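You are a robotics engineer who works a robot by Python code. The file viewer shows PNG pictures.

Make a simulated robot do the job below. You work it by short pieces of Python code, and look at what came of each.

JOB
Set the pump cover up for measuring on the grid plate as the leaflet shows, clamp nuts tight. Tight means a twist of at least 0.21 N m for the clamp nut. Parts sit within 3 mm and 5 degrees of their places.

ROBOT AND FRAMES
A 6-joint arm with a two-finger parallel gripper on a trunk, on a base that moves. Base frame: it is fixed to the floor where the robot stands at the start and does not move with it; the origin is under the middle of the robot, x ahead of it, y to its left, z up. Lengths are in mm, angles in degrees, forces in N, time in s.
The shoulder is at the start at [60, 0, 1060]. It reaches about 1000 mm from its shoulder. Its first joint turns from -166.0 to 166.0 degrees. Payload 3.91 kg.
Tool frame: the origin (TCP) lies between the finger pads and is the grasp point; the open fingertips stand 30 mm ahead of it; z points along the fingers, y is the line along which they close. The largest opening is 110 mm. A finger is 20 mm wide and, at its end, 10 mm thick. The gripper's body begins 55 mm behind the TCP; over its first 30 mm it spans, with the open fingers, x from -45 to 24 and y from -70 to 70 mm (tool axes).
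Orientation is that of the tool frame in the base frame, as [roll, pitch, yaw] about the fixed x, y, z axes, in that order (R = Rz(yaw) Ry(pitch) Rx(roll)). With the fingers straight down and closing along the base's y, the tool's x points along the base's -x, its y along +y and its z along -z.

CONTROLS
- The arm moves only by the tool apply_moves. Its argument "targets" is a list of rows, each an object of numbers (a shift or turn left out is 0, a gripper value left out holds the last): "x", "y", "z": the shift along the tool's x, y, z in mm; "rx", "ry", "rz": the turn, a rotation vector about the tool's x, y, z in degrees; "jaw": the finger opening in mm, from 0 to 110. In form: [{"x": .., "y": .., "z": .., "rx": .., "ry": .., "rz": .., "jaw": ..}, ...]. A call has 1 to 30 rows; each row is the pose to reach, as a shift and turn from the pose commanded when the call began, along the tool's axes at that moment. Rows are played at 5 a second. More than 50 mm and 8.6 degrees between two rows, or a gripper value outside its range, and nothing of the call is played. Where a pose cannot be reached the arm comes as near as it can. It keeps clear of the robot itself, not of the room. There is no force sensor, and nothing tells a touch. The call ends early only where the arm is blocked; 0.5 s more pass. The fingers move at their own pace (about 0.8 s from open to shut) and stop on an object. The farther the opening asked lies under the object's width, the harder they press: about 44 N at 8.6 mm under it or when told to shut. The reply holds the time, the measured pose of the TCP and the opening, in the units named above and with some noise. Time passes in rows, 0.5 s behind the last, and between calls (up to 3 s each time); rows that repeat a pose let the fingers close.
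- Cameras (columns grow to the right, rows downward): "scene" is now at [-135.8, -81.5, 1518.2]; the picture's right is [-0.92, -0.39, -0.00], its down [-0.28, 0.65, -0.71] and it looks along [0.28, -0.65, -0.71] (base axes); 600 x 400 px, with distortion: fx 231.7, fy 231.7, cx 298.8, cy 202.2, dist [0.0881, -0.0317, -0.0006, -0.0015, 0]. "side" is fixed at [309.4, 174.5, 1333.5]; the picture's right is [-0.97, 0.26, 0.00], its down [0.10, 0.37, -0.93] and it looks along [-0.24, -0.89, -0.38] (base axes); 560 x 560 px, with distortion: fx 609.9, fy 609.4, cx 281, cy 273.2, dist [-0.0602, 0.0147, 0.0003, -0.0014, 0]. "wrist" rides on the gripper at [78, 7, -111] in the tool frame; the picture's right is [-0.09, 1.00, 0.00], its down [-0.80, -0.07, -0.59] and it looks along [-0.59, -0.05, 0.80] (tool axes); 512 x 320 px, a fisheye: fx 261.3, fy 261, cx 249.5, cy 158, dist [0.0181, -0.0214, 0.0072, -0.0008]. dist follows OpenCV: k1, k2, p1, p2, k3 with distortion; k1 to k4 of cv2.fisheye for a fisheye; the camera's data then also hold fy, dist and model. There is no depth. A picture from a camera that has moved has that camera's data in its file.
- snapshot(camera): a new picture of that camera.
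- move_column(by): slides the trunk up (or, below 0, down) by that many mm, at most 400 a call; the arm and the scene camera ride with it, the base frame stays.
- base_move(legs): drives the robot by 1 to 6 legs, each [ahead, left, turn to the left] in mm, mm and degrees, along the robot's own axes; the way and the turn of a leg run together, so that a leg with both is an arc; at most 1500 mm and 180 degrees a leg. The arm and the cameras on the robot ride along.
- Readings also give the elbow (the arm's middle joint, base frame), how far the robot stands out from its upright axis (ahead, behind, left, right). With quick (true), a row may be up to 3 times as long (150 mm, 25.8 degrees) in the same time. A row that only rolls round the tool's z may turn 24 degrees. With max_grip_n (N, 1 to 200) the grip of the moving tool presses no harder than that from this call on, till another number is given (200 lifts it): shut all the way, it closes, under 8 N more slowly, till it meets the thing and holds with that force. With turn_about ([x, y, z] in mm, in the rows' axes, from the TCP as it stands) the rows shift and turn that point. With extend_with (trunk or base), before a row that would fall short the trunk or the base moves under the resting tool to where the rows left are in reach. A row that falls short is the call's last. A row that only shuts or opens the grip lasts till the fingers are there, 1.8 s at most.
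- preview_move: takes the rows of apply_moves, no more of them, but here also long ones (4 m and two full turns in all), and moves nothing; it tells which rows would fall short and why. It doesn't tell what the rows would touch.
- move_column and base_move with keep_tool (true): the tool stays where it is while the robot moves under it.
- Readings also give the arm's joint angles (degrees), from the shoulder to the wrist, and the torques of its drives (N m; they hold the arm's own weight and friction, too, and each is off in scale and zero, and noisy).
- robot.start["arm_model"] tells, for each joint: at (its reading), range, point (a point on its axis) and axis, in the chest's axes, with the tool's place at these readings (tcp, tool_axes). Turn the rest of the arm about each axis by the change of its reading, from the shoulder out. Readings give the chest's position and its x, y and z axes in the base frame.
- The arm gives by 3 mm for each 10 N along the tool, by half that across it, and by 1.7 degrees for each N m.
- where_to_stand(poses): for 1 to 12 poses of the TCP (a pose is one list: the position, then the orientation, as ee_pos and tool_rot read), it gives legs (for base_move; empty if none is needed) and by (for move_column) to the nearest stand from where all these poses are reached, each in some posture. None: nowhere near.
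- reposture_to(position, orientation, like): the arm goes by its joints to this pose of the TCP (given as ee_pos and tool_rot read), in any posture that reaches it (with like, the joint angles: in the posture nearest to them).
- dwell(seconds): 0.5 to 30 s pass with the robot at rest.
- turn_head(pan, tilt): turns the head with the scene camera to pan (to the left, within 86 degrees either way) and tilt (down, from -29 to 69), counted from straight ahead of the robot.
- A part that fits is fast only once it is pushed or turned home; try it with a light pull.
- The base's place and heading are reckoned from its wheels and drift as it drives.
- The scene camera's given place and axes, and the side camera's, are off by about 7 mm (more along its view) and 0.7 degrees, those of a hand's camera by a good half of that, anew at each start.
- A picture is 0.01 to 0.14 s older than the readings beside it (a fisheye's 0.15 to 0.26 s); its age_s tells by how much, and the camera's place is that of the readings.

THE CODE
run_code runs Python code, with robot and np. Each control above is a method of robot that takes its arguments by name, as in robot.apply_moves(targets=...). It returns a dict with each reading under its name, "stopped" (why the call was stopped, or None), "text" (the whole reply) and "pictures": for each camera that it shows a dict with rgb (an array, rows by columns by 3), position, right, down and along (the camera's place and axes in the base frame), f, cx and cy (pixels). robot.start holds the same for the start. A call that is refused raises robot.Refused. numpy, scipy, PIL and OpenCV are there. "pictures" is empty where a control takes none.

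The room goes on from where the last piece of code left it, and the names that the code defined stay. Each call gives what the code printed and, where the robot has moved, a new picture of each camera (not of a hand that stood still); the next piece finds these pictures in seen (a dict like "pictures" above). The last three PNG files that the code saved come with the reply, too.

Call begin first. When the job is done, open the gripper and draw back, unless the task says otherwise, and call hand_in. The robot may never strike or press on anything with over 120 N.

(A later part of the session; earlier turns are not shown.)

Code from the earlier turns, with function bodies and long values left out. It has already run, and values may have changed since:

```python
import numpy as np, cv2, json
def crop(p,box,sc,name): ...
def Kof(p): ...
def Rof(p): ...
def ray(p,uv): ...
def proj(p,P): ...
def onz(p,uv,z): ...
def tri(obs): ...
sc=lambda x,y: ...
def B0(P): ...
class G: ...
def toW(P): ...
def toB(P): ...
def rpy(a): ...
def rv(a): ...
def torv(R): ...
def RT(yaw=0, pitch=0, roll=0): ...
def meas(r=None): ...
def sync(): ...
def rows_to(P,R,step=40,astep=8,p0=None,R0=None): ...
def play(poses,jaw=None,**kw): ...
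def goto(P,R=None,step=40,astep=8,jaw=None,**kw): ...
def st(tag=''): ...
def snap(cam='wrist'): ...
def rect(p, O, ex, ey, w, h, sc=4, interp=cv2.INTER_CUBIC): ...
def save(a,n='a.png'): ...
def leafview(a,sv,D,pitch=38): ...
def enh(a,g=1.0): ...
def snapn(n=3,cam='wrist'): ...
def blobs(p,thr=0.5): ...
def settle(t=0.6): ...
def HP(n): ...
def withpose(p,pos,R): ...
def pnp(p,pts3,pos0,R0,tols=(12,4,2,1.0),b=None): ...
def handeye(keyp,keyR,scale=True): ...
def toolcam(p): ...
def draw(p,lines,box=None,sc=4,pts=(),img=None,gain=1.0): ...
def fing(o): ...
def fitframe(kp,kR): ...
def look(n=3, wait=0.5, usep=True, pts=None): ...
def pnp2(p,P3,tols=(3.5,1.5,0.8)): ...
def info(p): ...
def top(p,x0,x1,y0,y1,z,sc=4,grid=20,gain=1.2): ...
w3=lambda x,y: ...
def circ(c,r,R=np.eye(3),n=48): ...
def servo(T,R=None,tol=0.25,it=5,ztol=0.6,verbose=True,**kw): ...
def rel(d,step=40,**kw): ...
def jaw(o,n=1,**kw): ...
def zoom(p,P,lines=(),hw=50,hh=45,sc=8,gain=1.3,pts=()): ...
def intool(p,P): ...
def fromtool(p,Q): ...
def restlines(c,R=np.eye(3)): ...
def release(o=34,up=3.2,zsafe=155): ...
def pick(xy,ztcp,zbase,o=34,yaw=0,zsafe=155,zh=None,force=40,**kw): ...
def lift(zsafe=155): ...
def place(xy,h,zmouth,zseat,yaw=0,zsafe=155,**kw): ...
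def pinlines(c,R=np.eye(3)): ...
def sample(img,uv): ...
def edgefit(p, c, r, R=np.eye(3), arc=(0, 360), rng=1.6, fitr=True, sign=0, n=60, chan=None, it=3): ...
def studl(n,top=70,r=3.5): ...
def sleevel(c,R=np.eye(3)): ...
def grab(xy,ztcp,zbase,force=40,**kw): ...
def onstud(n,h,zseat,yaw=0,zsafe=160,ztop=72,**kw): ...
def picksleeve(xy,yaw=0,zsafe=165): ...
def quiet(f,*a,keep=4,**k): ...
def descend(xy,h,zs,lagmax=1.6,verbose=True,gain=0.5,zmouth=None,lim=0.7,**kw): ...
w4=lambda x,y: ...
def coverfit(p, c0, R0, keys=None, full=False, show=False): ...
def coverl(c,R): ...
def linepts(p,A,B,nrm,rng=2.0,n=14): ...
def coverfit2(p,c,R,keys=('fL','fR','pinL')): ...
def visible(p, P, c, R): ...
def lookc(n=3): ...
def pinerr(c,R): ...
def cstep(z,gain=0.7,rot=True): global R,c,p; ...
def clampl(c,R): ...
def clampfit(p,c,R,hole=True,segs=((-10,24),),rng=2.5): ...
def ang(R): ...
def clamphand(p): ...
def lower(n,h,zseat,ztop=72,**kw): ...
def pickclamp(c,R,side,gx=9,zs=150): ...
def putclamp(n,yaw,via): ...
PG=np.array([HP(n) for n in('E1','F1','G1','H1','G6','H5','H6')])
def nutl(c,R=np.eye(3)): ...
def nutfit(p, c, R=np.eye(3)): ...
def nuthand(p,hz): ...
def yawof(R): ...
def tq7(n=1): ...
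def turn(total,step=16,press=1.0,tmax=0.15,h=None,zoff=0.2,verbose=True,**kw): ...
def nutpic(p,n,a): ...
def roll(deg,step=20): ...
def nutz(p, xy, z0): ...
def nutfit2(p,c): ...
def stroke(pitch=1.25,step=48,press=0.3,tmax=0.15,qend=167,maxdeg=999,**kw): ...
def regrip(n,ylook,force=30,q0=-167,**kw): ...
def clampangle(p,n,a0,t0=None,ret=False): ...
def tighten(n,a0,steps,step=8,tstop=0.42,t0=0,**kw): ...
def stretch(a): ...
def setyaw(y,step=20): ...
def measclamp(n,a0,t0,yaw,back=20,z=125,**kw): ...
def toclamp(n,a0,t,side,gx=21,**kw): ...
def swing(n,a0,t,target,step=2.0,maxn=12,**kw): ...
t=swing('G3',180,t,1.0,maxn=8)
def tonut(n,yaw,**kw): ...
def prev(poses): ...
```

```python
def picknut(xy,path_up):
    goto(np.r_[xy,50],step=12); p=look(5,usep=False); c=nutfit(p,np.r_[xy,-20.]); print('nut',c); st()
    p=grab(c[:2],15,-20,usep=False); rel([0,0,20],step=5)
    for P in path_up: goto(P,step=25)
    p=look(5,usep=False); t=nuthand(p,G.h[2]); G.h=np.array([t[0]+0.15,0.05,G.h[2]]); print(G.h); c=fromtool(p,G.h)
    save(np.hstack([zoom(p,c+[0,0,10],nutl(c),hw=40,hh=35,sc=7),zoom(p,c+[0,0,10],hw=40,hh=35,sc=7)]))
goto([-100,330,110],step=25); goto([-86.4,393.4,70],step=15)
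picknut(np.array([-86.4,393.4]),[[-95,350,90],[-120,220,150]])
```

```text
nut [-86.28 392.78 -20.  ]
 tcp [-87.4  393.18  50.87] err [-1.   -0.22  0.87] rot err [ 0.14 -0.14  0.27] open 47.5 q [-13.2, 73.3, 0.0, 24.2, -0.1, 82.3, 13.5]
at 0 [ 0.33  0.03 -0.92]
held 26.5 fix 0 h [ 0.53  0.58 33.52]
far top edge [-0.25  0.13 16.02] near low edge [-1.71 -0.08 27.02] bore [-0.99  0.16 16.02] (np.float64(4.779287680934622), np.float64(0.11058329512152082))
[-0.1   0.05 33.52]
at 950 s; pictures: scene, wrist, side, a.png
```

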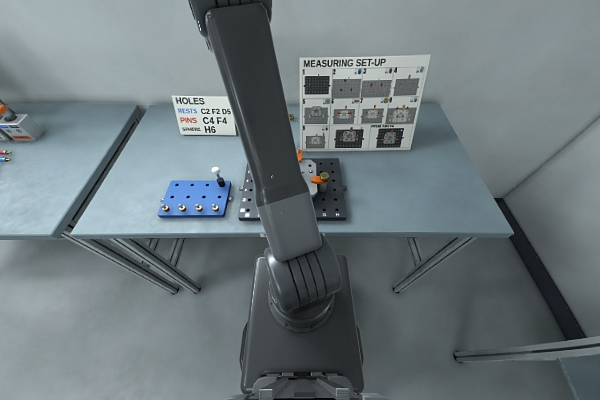

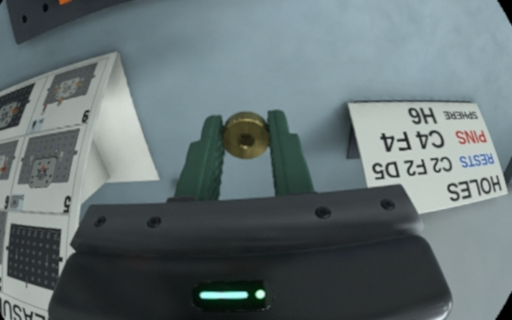

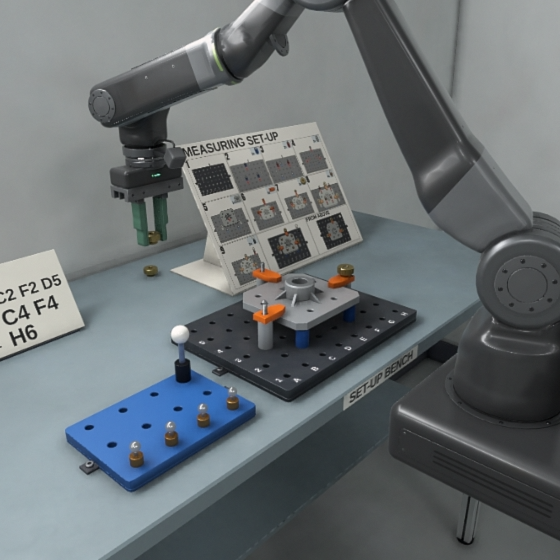

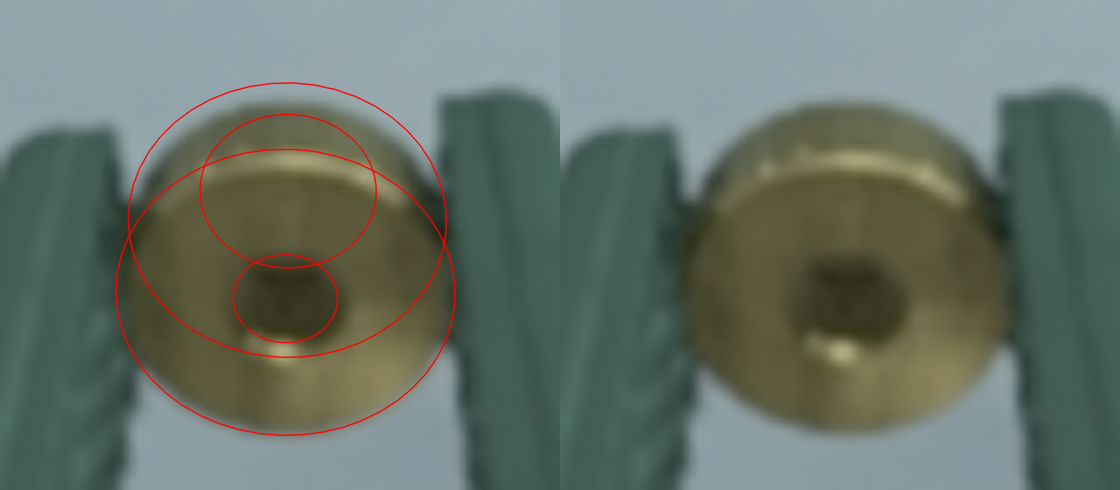

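```python
def startnut(n,yaw,**kw):
    xy=HP(n)[:2]; d=RT(yaw)@G.h
    goto(np.r_[xy,0]-d*[1,1,0]+[0,0,150],RT(yaw)); goto(np.r_[xy,84]-d,step=10); p=look(4,**kw); info(p)
    p,ok=descend(xy,G.h,[79,76.5,74.5,73,71.5,70,68.5,66.5,64.5,62.5,61,59.5,58,56.5],lagmax=1.4,zmouth=71,lim=0.5,**kw)
    G.nz=fromtool(p,G.h)[2]; G.turned=0; G.q7c=G.last['joint angles'][6]+yaw; print('stopped at',G.nz,G.q7c); return G.nz<62
if startnut('B3',0):
    jaw(0,max_grip_n=200); turn(int((166-G.last['joint angles'][6])//8*8),step=24); nutpic(G.p,'B3',0)
```

```text
fix 18 0.14 T [-99.32 -20.05 117.93] T-cmd [0.63 0.06 0.4 ] T-T0 [ 0.05  0.08 -0.08] rot [ 0.05 -0.25  0.22]
 z 79.0 true 79.39 exy [0.05 0.21] lag 0.39 fix 17 tq -12.8 -9.7 -0.49 0.01 0.03
 z 76.5 true 76.76 exy [-0.45 -0.36] lag 0.26 fix 17 tq -13.1 -9.3 -0.44 0.02 0.01
 z 74.5 true 73.80 exy [ 0.62 -0.26] lag -0.70 fix 17 tq -13.3 -9.2 -0.49 0.00 0.03
 z 73.0 true 72.66 exy [ 0.56 -0.19] lag -0.34 fix 16 tq -13.5 -9.4 -0.46 -0.02 0.05
 z 71.5 true 71.09 exy [0.11 0.18] lag -0.41 fix 17 tq -13.3 -9.1 -0.50 0.00 0.04
 z 70.0 true 70.30 exy [-0.02 -0.4 ] lag 0.30 fix 17 tq -12.7 -9.9 -0.60 -0.25 0.06
 z 68.5 true 68.56 exy [-0.26 -0.4 ] lag 0.06 fix 18 tq -12.8 -10.5 -0.56 -0.38 0.03
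 z 66.5 true 66.63 exy [-0.34 -0.52] lag 0.13 fix 18 tq -12.7 -10.4 -0.43 -0.46 0.03
 z 64.5 true 64.40 exy [ 0.11 -0.5 ] lag -0.10 fix 18 tq -13.3 -10.1 -0.65 -0.32 0.07
 z 62.5 true 61.98 exy [ 0.08 -0.5 ] lag -0.52 fix 18 tq -13.8 -10.9 -0.59 -0.31 0.03
 z 61.0 true 61.21 exy [ 0.09 -0.91] lag 0.21 fix 18 tq -12.7 -9.6 -0.76 -0.33 -0.03
 z 59.5 true 61.17 exy [ 0.1  -0.84] lag 1.67 fix 17 tq -12.2 -8.3 -0.62 -0.28 0.01
stopped at 61.1746949483594 31.6
turned 24 z 61.07 xy [-100.17  -20.81] fix 14 yawlag 0.24 tq -12.0 -8.3 -0.61 -0.18 J7 0.03 q7 55.5 op 26.4
turned 48 z 61.14 xy [-100.3   -20.58] fix 14 yawlag 0.02 tq -13.7 -9.5 -1.11 -0.39 J7 0.07 q7 79.4 op 26.4
turned 72 z 61.11 xy [-100.47  -20.31] fix 15 yawlag 0.02 tq -13.1 -8.6 -0.84 0.02 J7 0.05 q7 103.3 op 26.4
turned 96 z 60.87 xy [-100.37  -19.93] fix 14 yawlag -0.12 tq -12.5 -6.5 -0.31 0.45 J7 -0.03 q7 127.6 op 26.4
turned 120 z 60.72 xy [-100.26  -19.65] fix 10 yawlag 0.10 tq -11.4 -5.8 -0.24 0.38 J7 0.09 q7 151.4 op 26.4
turned 128 z 60.59 xy [-100.17  -19.68] fix 9 yawlag -0.05 tq -12.5 -6.6 -0.29 0.43 J7 0.07 q7 159.5 op 26.4
at 976 s; pictures: scene, wrist, side, a.png
```

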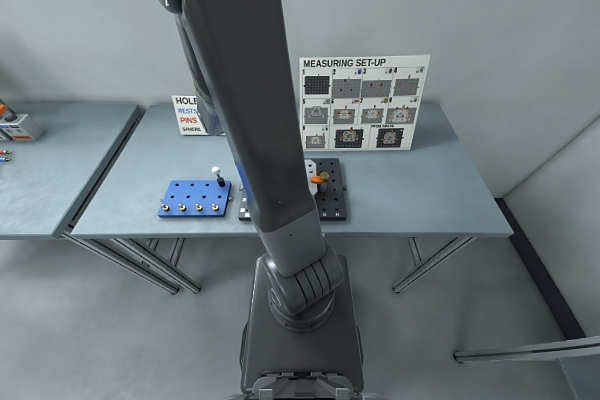

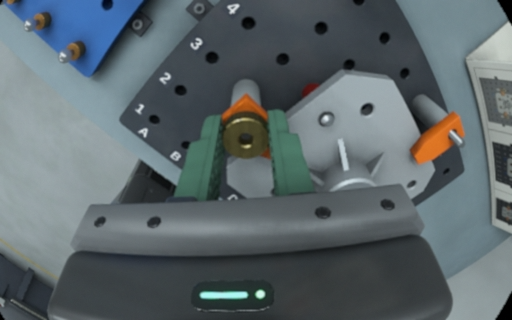

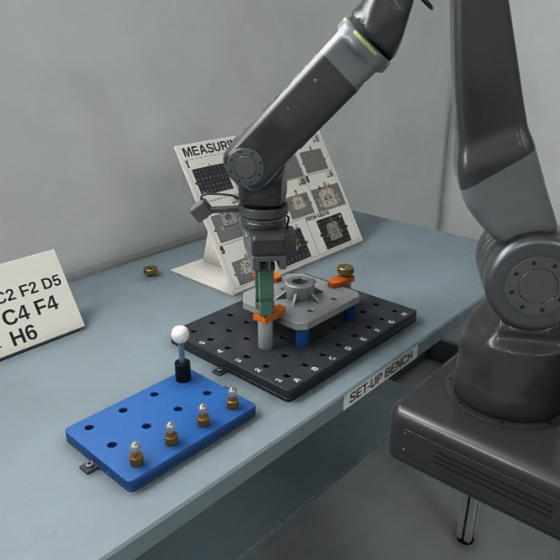

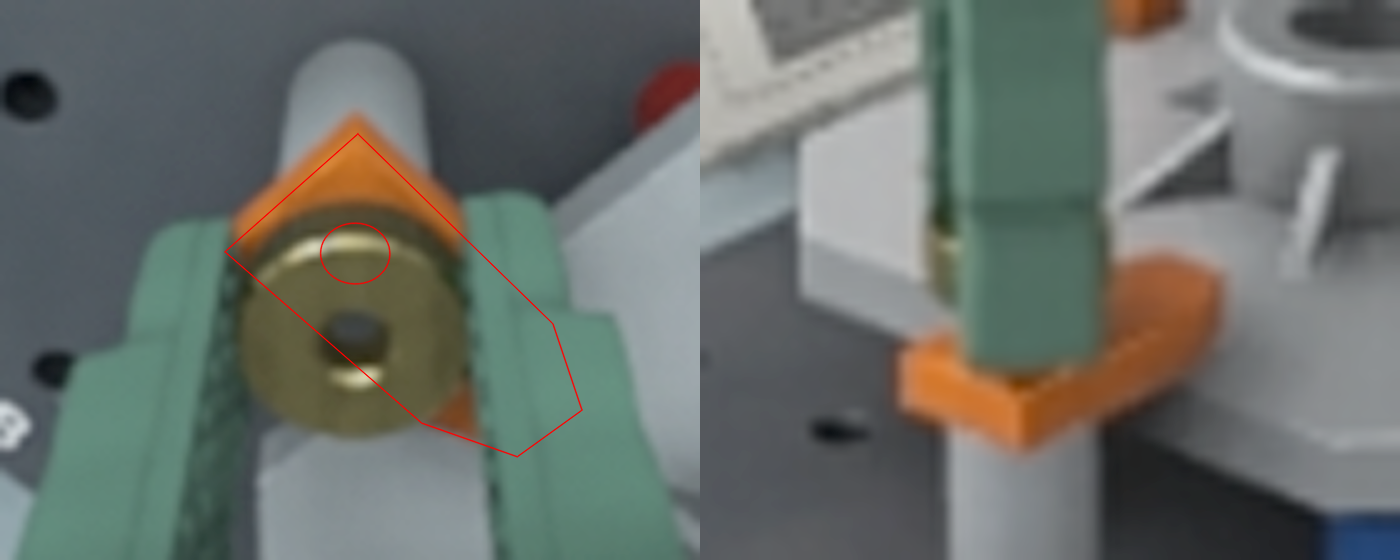

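```python
G.nz=60.65
for k in range(3):
    regrip('B3',-45,force=200); ok=quiet(stroke,step=48,keep=3)
    if not ok: print('torque'); break
nutpic(G.p,'B3',0); print(clampangle(G.pr,'B3',0))
```

```text
tool [-99.95 -20.02  96.15] fix 14
J7 at grip 0.05000000000000001
turned 368 z 59.66 pred 59.82 xy [-100.04  -20.51] fix 15 yawlag -0.13 tq -12.4 -10.3 -0.56 -0.85 J7 -0.01 -0.05 q7 73.0 op 26.8
turned 416 z 59.29 pred 59.65 xy [-100.25  -20.18] fix 13 yawlag -0.23 tq -12.0 -7.9 -0.57 -0.12 J7 0.08 -0.02 q7 120.8 op 26.8
turned 462 z 58.89 pred 59.49 xy [-99.89 -19.79] fix 10 yawlag -0.19 tq -11.6 -7.8 -0.57 -0.14 J7 0.03 0.09 q7 166.8 op 26.8
tool [-100.32  -19.99   94.36] fix 14
J7 at grip 0.030000000000000002
turned 702 z 58.28 pred 58.66 xy [-99.68 -20.02] fix 13 yawlag -0.08 tq -13.6 -8.7 -0.10 0.06 J7 0.00 0.04 q7 73.2 op 26.4
turned 750 z 58.01 pred 58.49 xy [-99.57 -20.11] fix 14 yawlag 0.04 tq -12.8 -8.0 -0.11 0.02 J7 0.02 0.07 q7 121.3 op 26.4
turned 796 z 57.67 pred 58.33 xy [-99.48 -20.2 ] fix 10 yawlag 0.03 tq -12.7 -8.1 -0.06 0.03 J7 0.06 0.05 q7 167.0 op 26.4
tool [-100.09  -20.27   93.39] fix 14
J7 at grip 0.003333333333333336
turned 1036 z 57.93 pred 57.50 xy [-99.87 -20.22] fix 14 yawlag 0.11 tq -13.6 -9.5 -0.33 -0.49 J7 0.03 0.05 q7 72.8 op 26.4
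turned 1084 z 57.60 pred 57.33 xy [-99.81 -20.06] fix 14 yawlag 0.05 tq -12.1 -9.6 -0.26 -0.47 J7 0.06 -0.02 q7 121.2 op 26.4
turned 1130 z 57.31 pred 57.17 xy [-99.69 -19.98] fix 10 yawlag -0.08 tq -12.8 -9.1 -0.17 -0.17 J7 -0.01 0.08 q7 167.3 op 26.4
0.4
at 1048 s; pictures: scene, wrist, side, a.png
```

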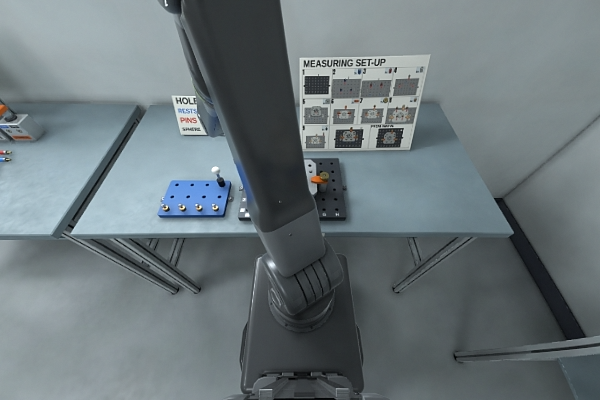

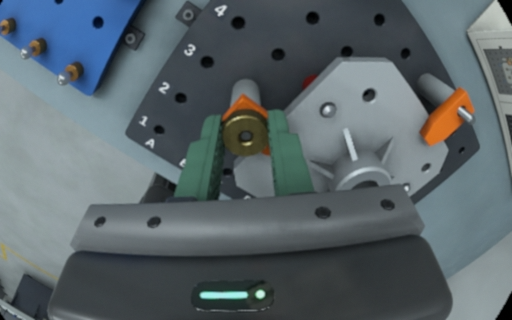

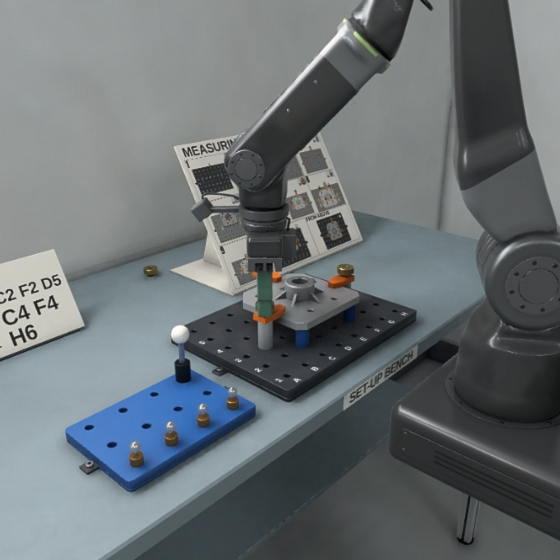

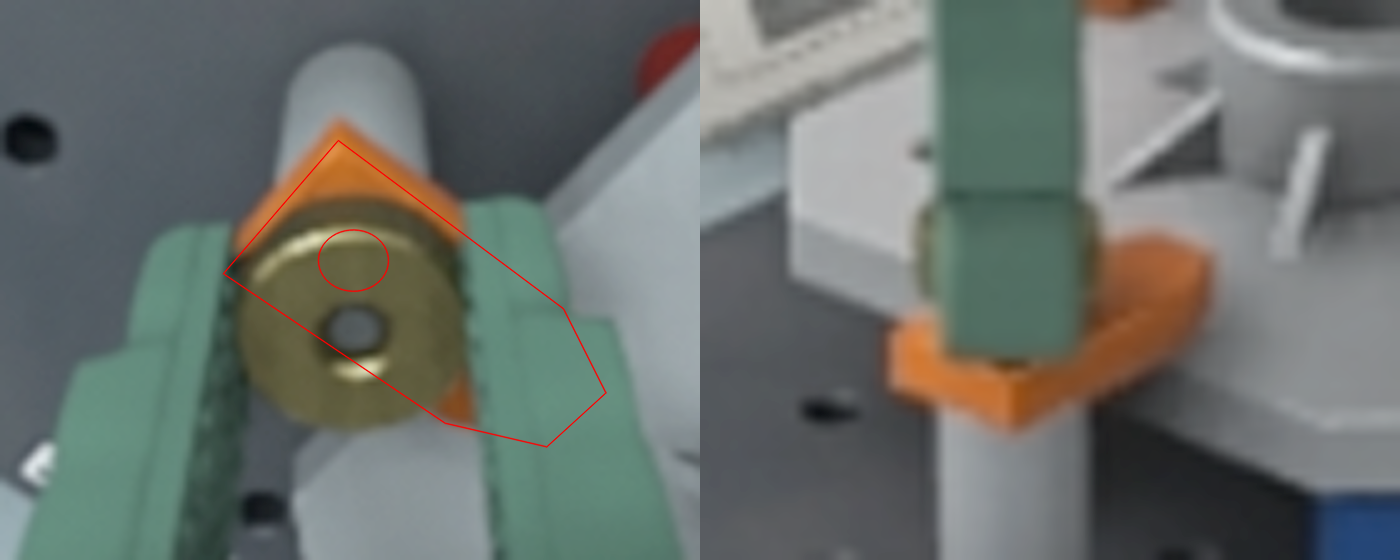

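```python
def final(n,a0,t0=0,goal=0.42,**kw):
    hits=0; t=[0,0]
    while G.last['joint angles'][6]<160:
        s=16 if t[0]<0.14 else 8; s=min(s,168-G.last['joint angles'][6]); k=int(np.ceil(s/8.)); G.nz=max(G.nz-1.25*s/360,55.9)
        P=G.cp.copy(); P[2]=G.nz+G.h[2]-G.zoff-0.3
        play([(G.cp+(P-G.cp)*i/k,rv([0,0,-s*i/k])@G.cR) for i in range(1,k+1)]); G.turned+=s
        t=[G.last['joint torques'][6]]; p=look(3,**kw); t.append(G.last['joint torques'][6]); G.p=p
        x=clampangle(p,n,a0,t0,ret=True); ca=np.nan
        if isinstance(x,tuple) and x[1]>=14: ca=t0=round(x[0][0],1)
        print(f'turned {G.turned:.0f} J7 {t} lag {torv(p["R"]@G.cR.T)[2]:.2f} q7 {G.last["joint angles"][6]} clamp {ca} z {fromtool(p,G.h)[2]:.2f} op {G.last["opening"]}')
        hits+=t[0]>=goal
        if hits>=2: return True,t0
    return False,t0
regrip('B3',-45,force=200); ok,t=final('B3',0); print(ok,t)
```

```text
tool [-99.96 -20.19  92.09] fix 14
J7 at grip 0.036666666666666674
turned 1146 J7 [0.01, 0.0] lag 0.08 q7 -151.4 clamp 0.1 z 56.72 op 26.8
turned 1162 J7 [0.05, 0.02] lag 0.05 q7 -135.4 clamp 0.2 z 56.70 op 26.8
turned 1178 J7 [0.06, 0.06] lag 0.10 q7 -119.6 clamp 0.3 z 56.49 op 26.8
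turned 1194 J7 [0.01, 0.0] lag -0.13 q7 -103.5 clamp -0.6 z 56.45 op 26.8
turned 1210 J7 [0.0, 0.04] lag 0.06 q7 -87.5 clamp -1.1 z 56.51 op 26.8
turned 1226 J7 [0.06, -0.07] lag 0.05 q7 -71.6 clamp -0.5 z 56.56 op 26.8
turned 1242 J7 [0.05, 0.08] lag -0.06 q7 -55.4 clamp 0.5 z 56.15 op 26.8
turned 1258 J7 [-0.02, 0.03] lag -0.15 q7 -39.2 clamp 2.3 z 55.98 op 26.8
turned 1274 J7 [0.03, 0.06] lag -0.07 q7 -23.1 clamp 2.4 z 55.90 op 26.8
turned 1290 J7 [-0.05, 0.14] lag -0.11 q7 -7.2 clamp 1.7 z 56.10 op 26.8
turned 1306 J7 [0.05, 0.13] lag 0.08 q7 8.7 clamp 1.1 z 56.18 op 26.8
turned 1322 J7 [0.02, 0.05] lag -0.13 q7 25.0 clamp 0.6 z 56.00 op 26.8
turned 1338 J7 [-0.02, 0.01] lag 0.19 q7 40.7 clamp -0.9 z 55.91 op 26.8
turned 1354 J7 [-0.02, 0.12] lag 0.12 q7 56.9 clamp nan z 55.88 op 26.8
turned 1370 J7 [0.07, 0.1] lag 0.02 q7 73.0 clamp nan z 55.95 op 26.8
turned 1386 J7 [0.12, 0.08] lag 0.23 q7 88.8 clamp nan z 55.90 op 26.8
turned 1402 J7 [0.1, 0.19] lag 0.04 q7 105.2 clamp 0.1 z 55.84 op 26.8
turned 1418 J7 [0.29, 0.04] lag 0.21 q7 120.9 clamp -0.1 z 55.77 op 26.8
turned 1426 J7 [0.21, 0.16] lag 0.22 q7 128.8 clamp -0.8 z 55.78 op 26.8
turned 1434 J7 [0.2, 0.06] lag 0.15 q7 136.8 clamp -0.6 z 55.64 op 26.8
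turned 1442 J7 [0.12, 0.13] lag 0.15 q7 144.9 clamp nan z 55.52 op 26.8
turned 1458 J7 [0.24, 0.09] lag 0.04 q7 161.0 clamp nan z 55.50 op 26.8
False -0.6
at 1082 s; pictures: scene, wrist, side
```

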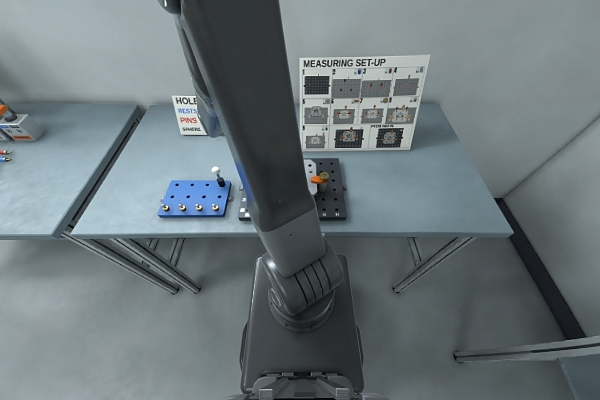

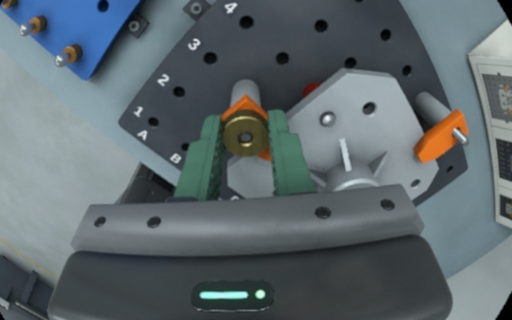

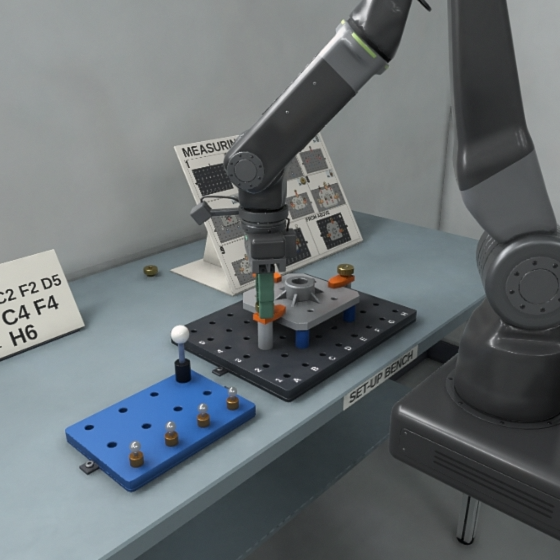

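```python
regrip('B3',-45,force=200,q0=-100); ok,t=final('B3',0,t0=-1); print(ok,t)
jaw(40); x=measclamp('B3',0,t,90,back=5)
save(zoom(G.p,[-85,-20,56],clampl(HP('B3')+[x[1],x[2],56.1],rv([0,0,x[0]])),hw=70,hh=56,sc=6))
```

```text
tool [-99.96 -19.7   91.34] fix 13
J7 at grip 0.043333333333333335
turned 1474 J7 [0.24, 0.19] lag 0.22 q7 -84.2 clamp -2.8 z 55.96 op 26.8
turned 1482 J7 [0.26, 0.22] lag 0.47 q7 -76.2 clamp -3.0 z 55.68 op 26.8
turned 1490 J7 [0.29, 0.17] lag 0.19 q7 -67.9 clamp -3.0 z 56.11 op 26.5
turned 1498 J7 [0.28, 0.19] lag 0.40 q7 -60.1 clamp -3.0 z 55.77 op 26.5
turned 1506 J7 [0.27, 0.23] lag 0.14 q7 -51.7 clamp -2.1 z 55.64 op 26.5
turned 1514 J7 [0.35, 0.2] lag 0.41 q7 -44.0 clamp -1.2 z 55.49 op 26.5
turned 1522 J7 [0.34, 0.25] lag 0.17 q7 -35.5 clamp -1.2 z 55.49 op 26.5
turned 1530 J7 [0.35, 0.21] lag 0.29 q7 -28.0 clamp -2.1 z 55.55 op 26.5
turned 1538 J7 [0.27, 0.25] lag 0.31 q7 -19.9 clamp -1.1 z 55.45 op 26.5
turned 1546 J7 [0.43, 0.31] lag 0.24 q7 -11.8 clamp -1.4 z 55.65 op 26.5
turned 1554 J7 [0.51, 0.33] lag 0.34 q7 -3.7 clamp -2.7 z 55.66 op 26.5
True -2.7
clamp B3 angle -5.58 shift [-0.31  0.39] 40 5.8 fix 10
at 1105 s; pictures: scene, wrist, side, a.png
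```

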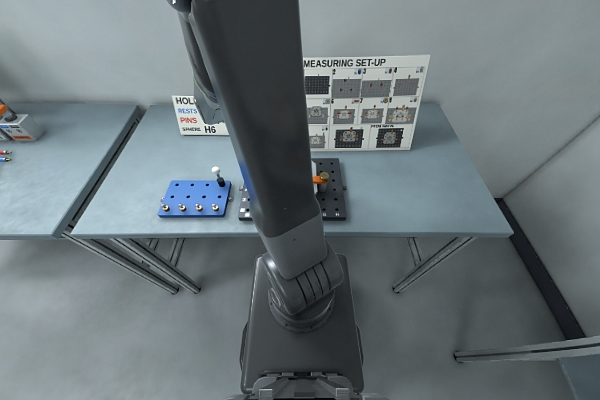

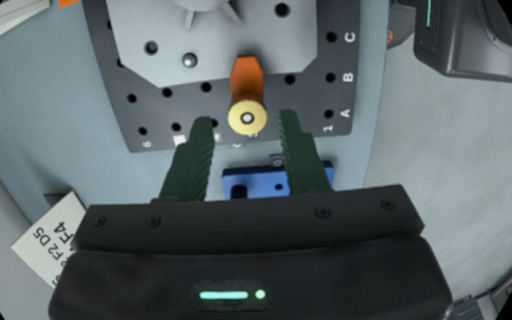

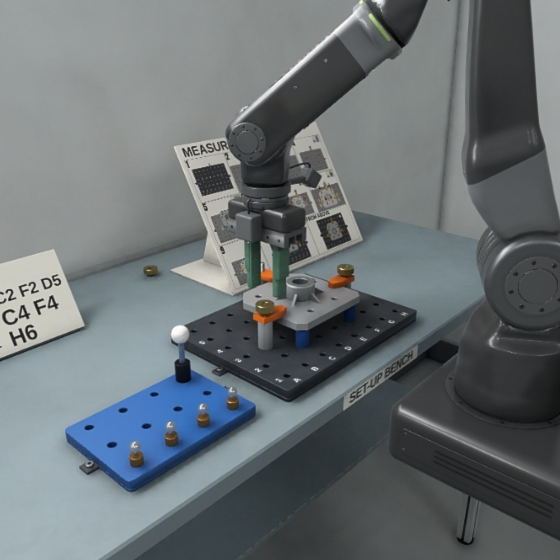

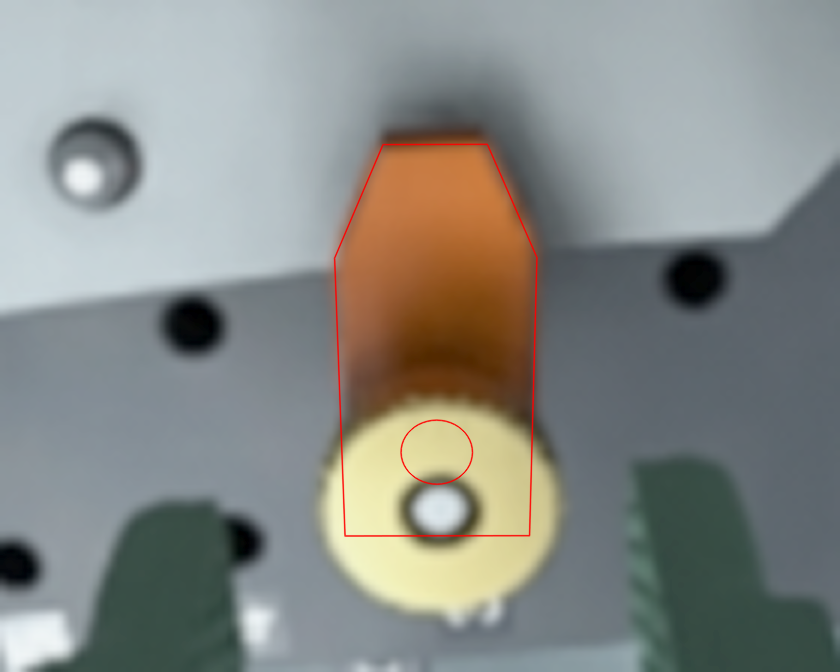

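```python
t=x[0]; toclamp('B3',0,t,-1); e=np.r_[(HP('B3')+rv([0,0,t])@[21,0,0])[:2],79]-G.p['T']
if np.hypot(*e[:2])>0.5: rel(e*[0.8,0.8,0])
jaw(0,max_grip_n=200); print(G.last['opening']); t=swing('B3',0,t,1.5,maxn=6)
tonut('B3',-45); tighten('B3',0,3,step=4,t0=1.5,tstop=0.5)
jaw(40); x=measclamp('B3',0,1,90,back=5)
```

```text
at [-1.07  0.3  -0.96] 11 [-0.83, -13.41, 0.4, -7.77, -0.43, -0.04, 0.03]
23.0
clamp -4.3 tool turned 1.6 T-cmd [ 0.43 -0.13 -0.78] lag -0.49 tq [-0.31, -12.37, -0.06, -7.84, -0.59, 0.1, -0.41] fix 11
clamp -3.1 tool turned 3.7 T-cmd [ 0.59 -0.36 -0.73] lag -0.38 tq [-0.35, -12.67, 0.1, -9.02, -1.1, -0.24, -0.54] fix 13
clamp -1.8 tool turned 5.3 T-cmd [ 0.57 -0.62 -0.7 ] lag -0.81 tq [-0.23, -12.3, 0.3, -9.25, -1.11, -0.39, -0.62] fix 13
clamp -0.4 tool turned 7.3 T-cmd [ 0.8  -0.77 -0.7 ] lag -0.75 tq [-0.03, -12.71, 0.12, -9.31, -1.06, -0.34, -0.71] fix 13
clamp 1.1 tool turned 9.2 T-cmd [ 0.85 -0.9  -0.71] lag -0.78 tq [-0.92, -13.13, 0.22, -8.45, -0.83, -0.35, -0.85] fix 13
nut gripped [-100.01  -20.3    90.78] 26.3 J7 -0.0175
turned 1558 J7 [0.35, 0.15] yawlag 0.70 q7 80.5 clamp 1.6 z 55.68 fix 14 tq [-13.79, 0.02, -9.46, -0.15, -0.07]
turned 1562 J7 [0.54, 0.27] yawlag 0.32 q7 84.4 clamp 1.5 z 55.72 fix 15 tq [-13.18, 0.18, -10.05, -0.58, -0.07]
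turned 1566 J7 [0.5, 0.24] yawlag 0.42 q7 88.4 clamp 0.9 z 55.70 fix 14 tq [-13.72, 0.22, -7.73, -0.4, 0.33]
clamp B3 angle 0.36 shift [-0.56  0.18] 40 4.7 fix 10
at 1139 s; pictures: scene, wrist, side
```

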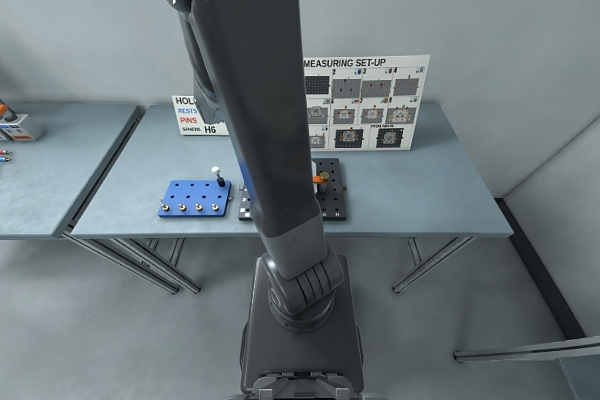

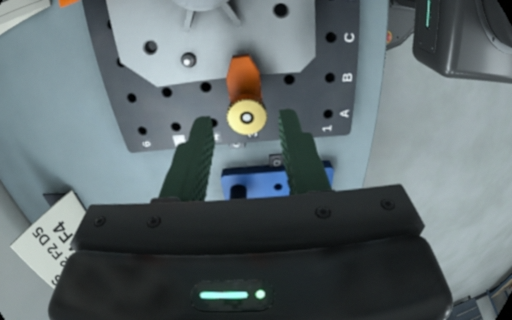

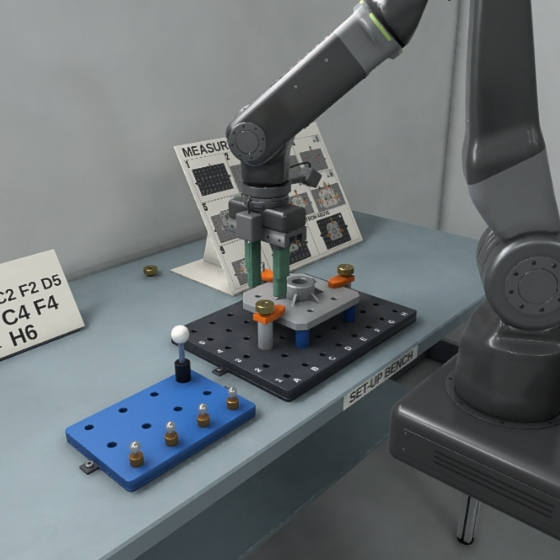

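```python
goto([-100,0,150]); setyaw(0); goto([-130,200,140],RT(-90),jaw=48); Rt=RT(-90,20)
N=np.array([-15.6,384.3,-7.5]); Tg=N-Rt@[0,0,24]; print(Tg)
prev([([-130,330,110],Rt),([-100,384,70],Rt),(Tg+[-15,0,40],Rt),(Tg,Rt)])
goto([-130,330,110],Rt,step=25); goto([-100,384,70],step=20); goto(Tg+[-15,0,40],step=12); st()
p=look(5,usep=False); c=nutfit(p,N*[1,1,0]+[0,0,-20]); print(c)
save(draw(p,nutl(c),(100,0,400,210),4,gain=1.2))
```

```text
[-23.81 384.3   15.05]
every row is in reach
 tcp [-37.32 382.86  56.  ] err [ 1.49 -1.44  0.95] rot err [ 0.04 -0.04  0.07] open 47.5 q [-14.7, 73.0, 0.0, 29.5, -19.4, 83.3, 108.6]
[-15.03 385.48 -20.  ]
at 1149 s; pictures: scene, wrist, side, a.png
```

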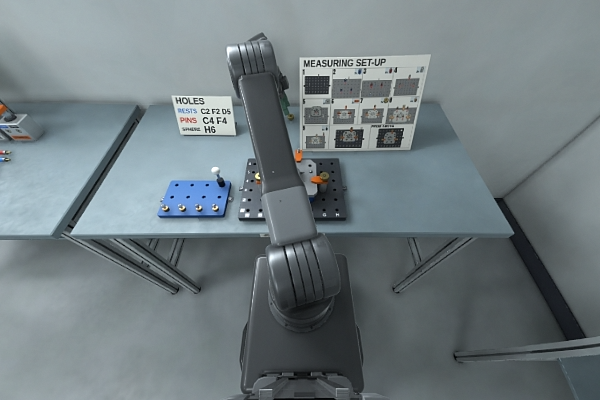

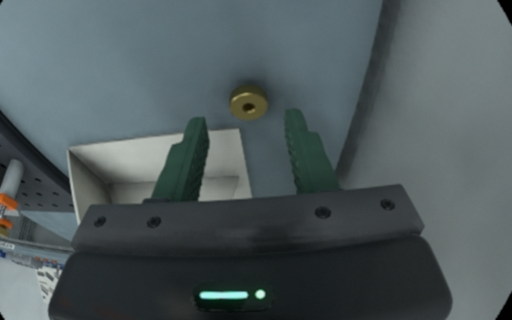

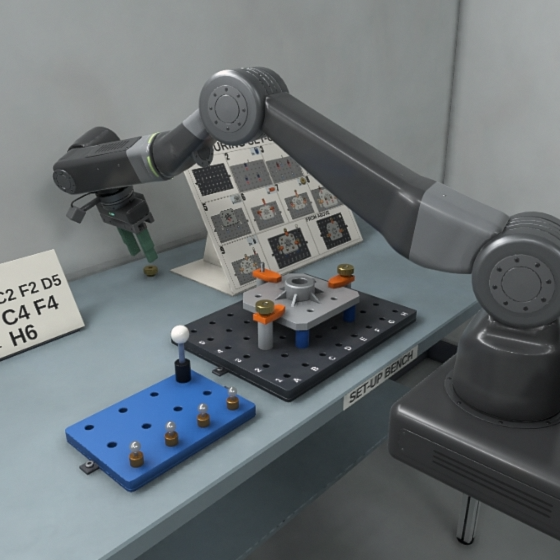

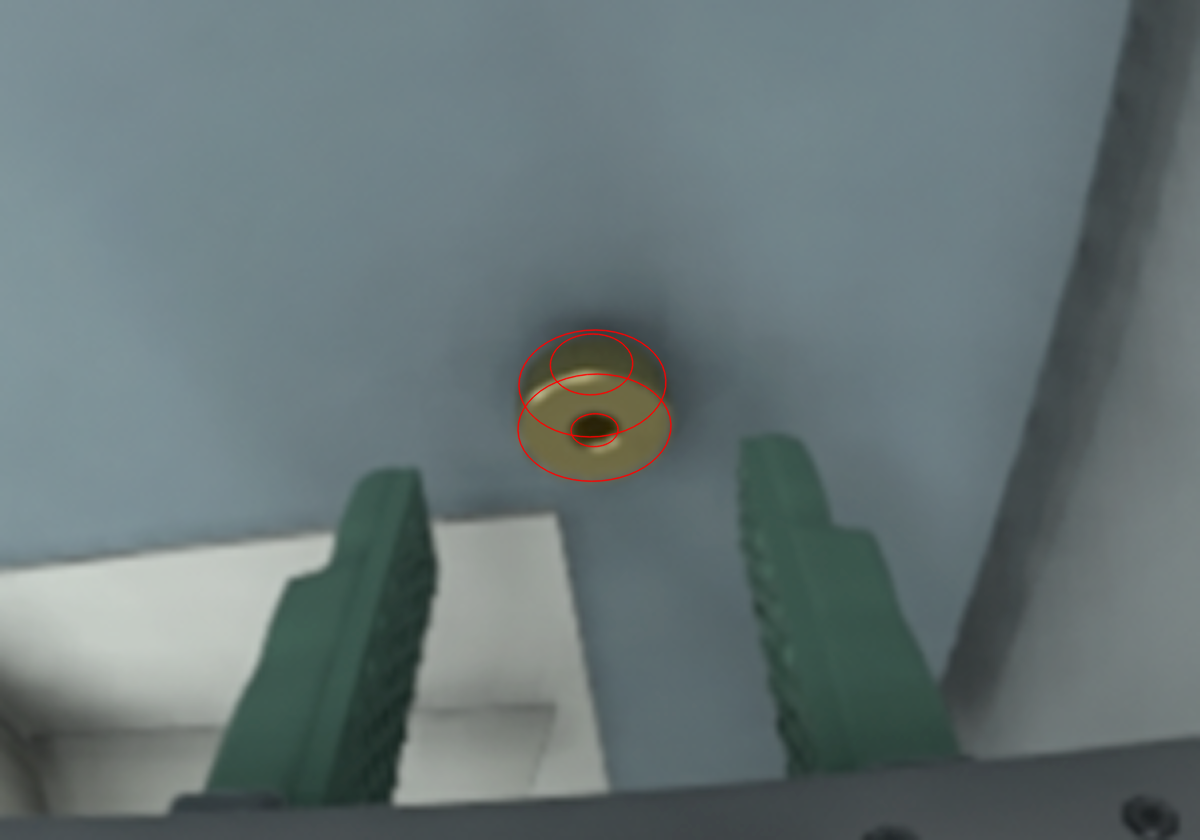

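```python
N=np.array([-15.3,385.0,-7.5]); Tg=N-Rt@[0,0,24]; off=p['T']-G.cp
goto(Tg+[-4,0,12]-off,step=8); p=look(2,usep=False); off=0.5*off+0.5*(p['T']-G.cp); goto(Tg-off,step=4); p=look(2,usep=False); print(p['T']-Tg,G.last['joint torques'])
jaw(0,max_grip_n=30); p=look(3,usep=False); print(G.last['opening']); zg=p['T'][2]
rel([-6,0,20],step=5); goto([-100,384,60],step=15); goto([-135,240,60],step=20); p=look(3,usep=False); save(draw(p,[],(150,60,350,200),4,gain=1.2))
goto([-135,240,zg+10],step=10); p=look(2,usep=False); off=p['T'][2]-G.cp[2]
for z in(zg+4,zg+1.5,zg-0.7):
    goto([-135,240,z-off],step=3); p=look(2,usep=False); print(p['T'],G.last['joint torques'])
N2=p['T']+Rt@[0,0,24]; jaw(48); rel([-12,0,40],step=10); goto(np.r_[N2[:2],80],RT(0)); print(N2)
```

```text
[-0.76  0.51 -0.64] [-0.53, -32.07, -0.11, -13.3, -0.82, 0.11, 0.07]
26.8
[-134.92  239.68   17.32] [-0.94, -27.95, 0.31, -11.19, -0.73, 0.2, 0.04]
[-135.    239.73   15.73] [-1.02, -27.7, 0.37, -11.0, -0.75, 0.16, 0.02]
[-135.86  239.89   14.35] [-0.54, -24.87, -0.05, -10.39, -0.56, -0.15, 0.0]
[-127.65  239.89   -8.2 ]
at 1170 s; pictures: scene, wrist, side, a.png
```

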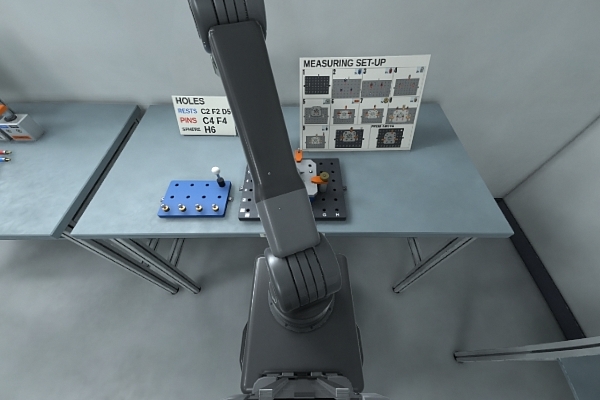

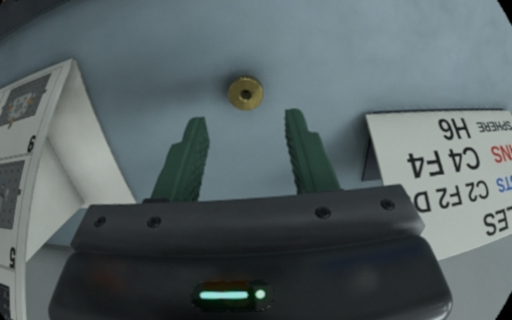

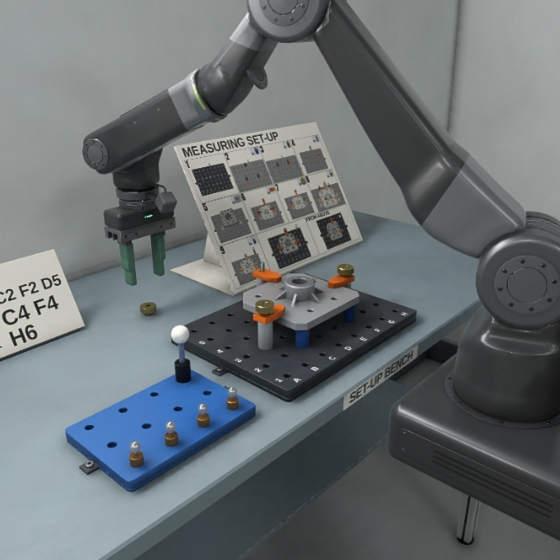

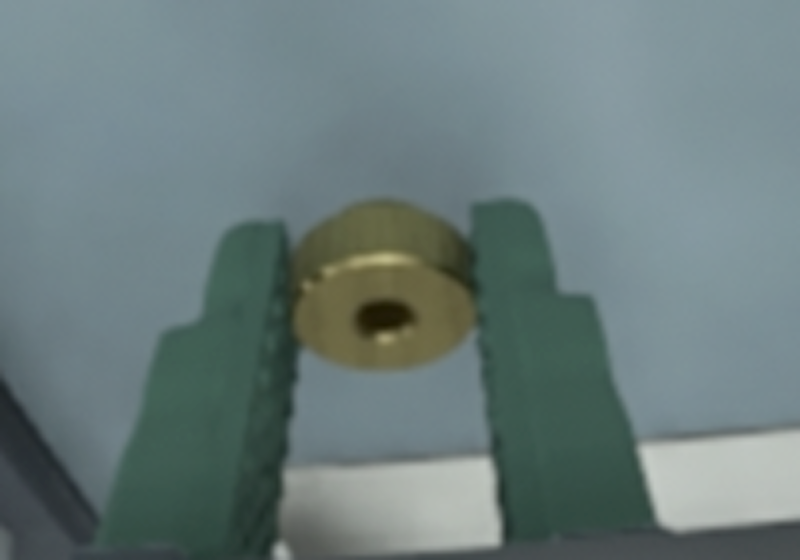

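```python
picknut(N2[:2],[[N2[0],N2[1],150],[-80,110,150]])
if startnut('E6',0):
    jaw(0,max_grip_n=200); turn(int((166-G.last['joint angles'][6])//8*8),step=24); nutpic(G.p,'E6',270)
```

```text
nut [-127.6   239.92  -20.  ]
 tcp [-127.96  238.93   49.94] err [-0.3  -0.96 -0.06] rot err [ 0.04 -0.14  0.07] open 47.5 q [-20.4, 53.5, 0.0, 66.2, 0.0, 60.2, 20.8]
at 0 [ 1.56  0.21 -0.14]
held 26.6 fix 0 h [-0.21  0.02 34.63]
far top edge [ 0.55  0.05 17.13] near low edge [-1.11 -0.12 28.13] bore [ 0.15  0.34 17.13] (np.float64(4.221949202315307), np.float64(0.156078987008526))
[ 0.7   0.05 34.63]
fix 9 0.07 T [ 20.17 100.88 117.79] T-cmd [ 0.12  0.18 -0.84] T-T0 [ 0.26  0.2  -0.09] rot [-0.2  -0.1   0.04]
 z 79.0 true 79.24 exy [1.05 0.09] lag 0.24 fix 9 tq -18.0 -11.2 -0.53 0.01 0.02
 z 76.5 true 76.48 exy [-0.08 -1.05] lag -0.02 fix 9 tq -17.7 -11.0 -0.54 0.01 0.05
 z 74.5 true 74.69 exy [-0.21  0.03] lag 0.19 fix 9 tq -18.3 -10.4 -0.56 -0.08 0.01
 z 73.0 true 72.85 exy [0.72 0.03] lag -0.15 fix 9 tq -17.8 -10.8 -0.52 0.05 0.00
 z 71.5 true 71.47 exy [0.52 0.11] lag -0.03 fix 9 tq -17.6 -10.5 -0.54 0.00 -0.02
 z 70.0 true 70.24 exy [-0.15 -0.22] lag 0.24 fix 9 tq -17.1 -11.8 -0.53 -0.52 -0.02
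 z 68.5 true 70.23 exy [-0.2  -0.22] lag 1.73 fix 9 tq -15.9 -10.6 -0.46 -0.57 0.07
stopped at 70.227850148109 9.2
at 1192 s; pictures: scene, wrist, side, a.png
```

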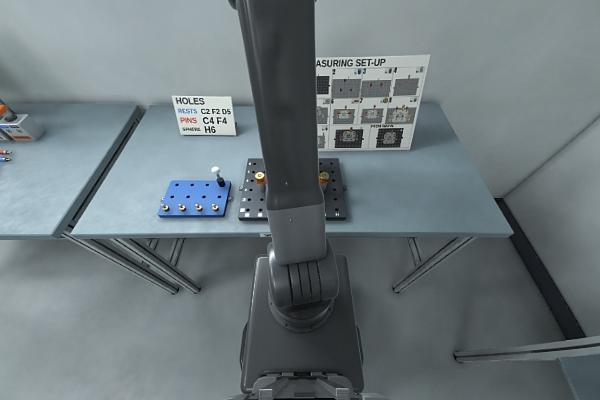

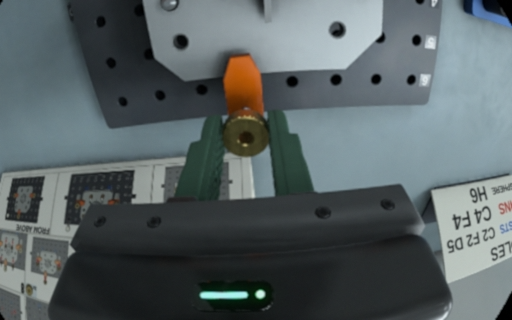

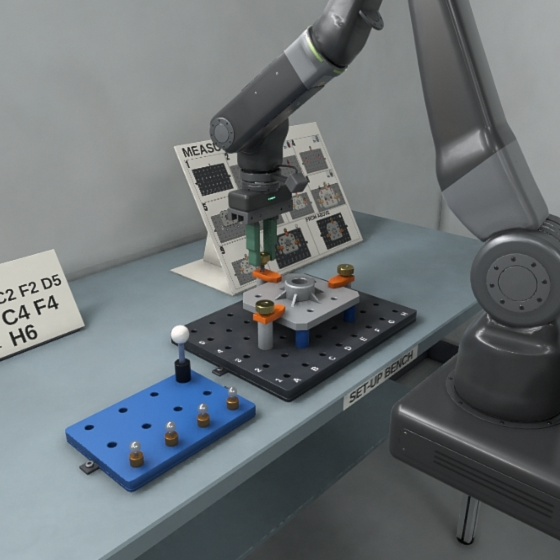

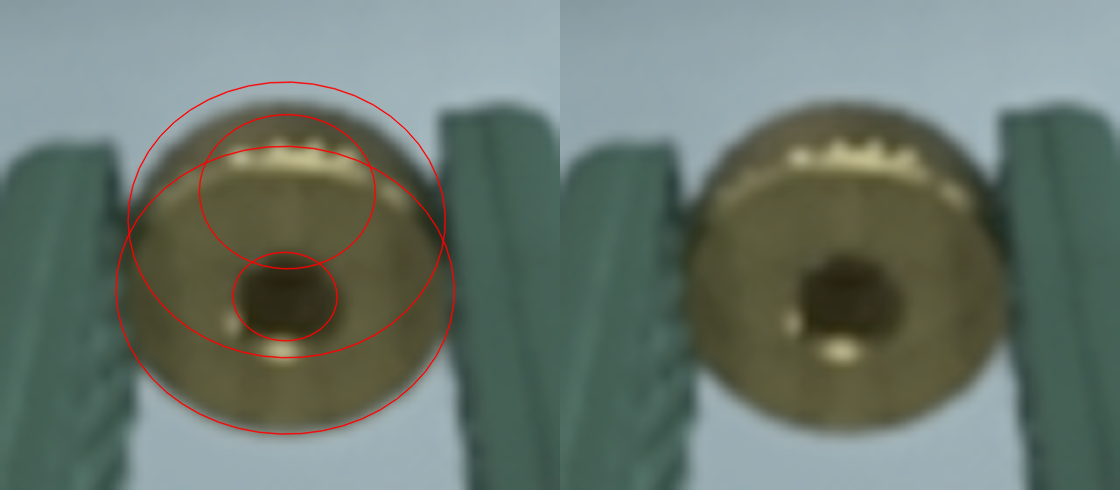

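```python
rel([0,0,7],step=4); G.h[0]=-0.05; xy=HP('E6')[:2]
p,ok=descend(xy,G.h,[75,73.5,72,71,70,68.5,66.5,64.5,62.5,61,59.5,58],lagmax=1.4,zmouth=71,lim=0.5)
G.nz=fromtool(p,G.h)[2]; G.turned=0; print(G.nz)
if G.nz<62.5:
    jaw(0,max_grip_n=200); turn(int((166-G.last['joint angles'][6])//8*8),step=24); nutpic(G.p,'E6',270)
```

```text
z 75.0 true 75.37 exy [ 0.25 -0.49] lag 0.37 fix 9 tq -17.6 -11.1 -0.50 0.00 -0.01
 z 73.5 true 73.40 exy [ 0.26 -0.41] lag -0.10 fix 9 tq -17.8 -10.7 -0.56 -0.03 0.04
 z 72.0 true 72.12 exy [ 0.02 -0.4 ] lag 0.12 fix 9 tq -17.8 -10.2 -0.53 -0.04 -0.01
 z 71.0 true 71.22 exy [-0.14 -0.41] lag 0.22 fix 9 tq -18.0 -10.2 -0.51 0.01 0.04
 z 70.0 true 69.95 exy [0.63 0.05] lag -0.05 fix 9 tq -17.7 -10.5 -0.59 -0.02 0.03
 z 68.5 true 68.64 exy [-0.17  0.19] lag 0.14 fix 9 tq -18.2 -10.1 -0.49 0.01 0.01
 z 66.5 true 66.73 exy [0.55 0.14] lag 0.23 fix 9 tq -17.7 -10.7 -0.59 -0.05 0.07
 z 64.5 true 64.44 exy [-0.24  0.21] lag -0.06 fix 9 tq -17.9 -10.5 -0.49 -0.04 -0.03
 z 62.5 true 62.56 exy [-0.13 -0.02] lag 0.06 fix 9 tq -18.4 -10.5 -0.50 -0.16 -0.01
 z 61.0 true 61.20 exy [ 0.15 -0.25] lag 0.20 fix 9 tq -18.6 -11.4 -0.42 -0.25 -0.02
 z 59.5 true 61.19 exy [ 0.13 -0.28] lag 1.69 fix 9 tq -17.6 -11.5 -0.52 -0.56 0.01
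61.1856963046878
turned 24 z 61.06 xy [20.03 99.86] fix 9 yawlag 0.28 tq -16.2 -10.8 -0.36 -0.42 J7 0.05 q7 33.0 op 26.6
turned 48 z 60.77 xy [19.99 99.88] fix 6 yawlag 0.41 tq -16.0 -9.5 -0.28 -0.20 J7 0.10 q7 56.9 op 26.6
turned 72 z 60.45 xy [ 20.23 100.  ] fix 6 yawlag 0.18 tq -16.3 -9.2 -0.29 -0.14 J7 0.06 q7 81.1 op 26.6
turned 96 z 60.18 xy [20.29 99.9 ] fix 3 yawlag 0.12 tq -15.3 -8.5 -0.17 -0.26 J7 0.06 q7 105.1 op 26.6
turned 120 z 61.50 xy [ 20.11 100.26] fix 8 yawlag 0.32 tq -16.1 -9.3 -0.33 -0.23 J7 0.07 q7 128.9 op 26.6
turned 144 z 60.58 xy [ 20.33 100.17] fix 13 yawlag -0.10 tq -16.9 -9.4 -0.33 0.05 J7 -0.03 q7 153.3 op 26.6
turned 152 z 60.49 xy [ 20.43 100.28] fix 15 yawlag 0.06 tq -16.0 -8.3 -0.22 -0.02 J7 0.07 q7 161.1 op 26.6
at 1214 s; pictures: scene, wrist, side, a.png
```

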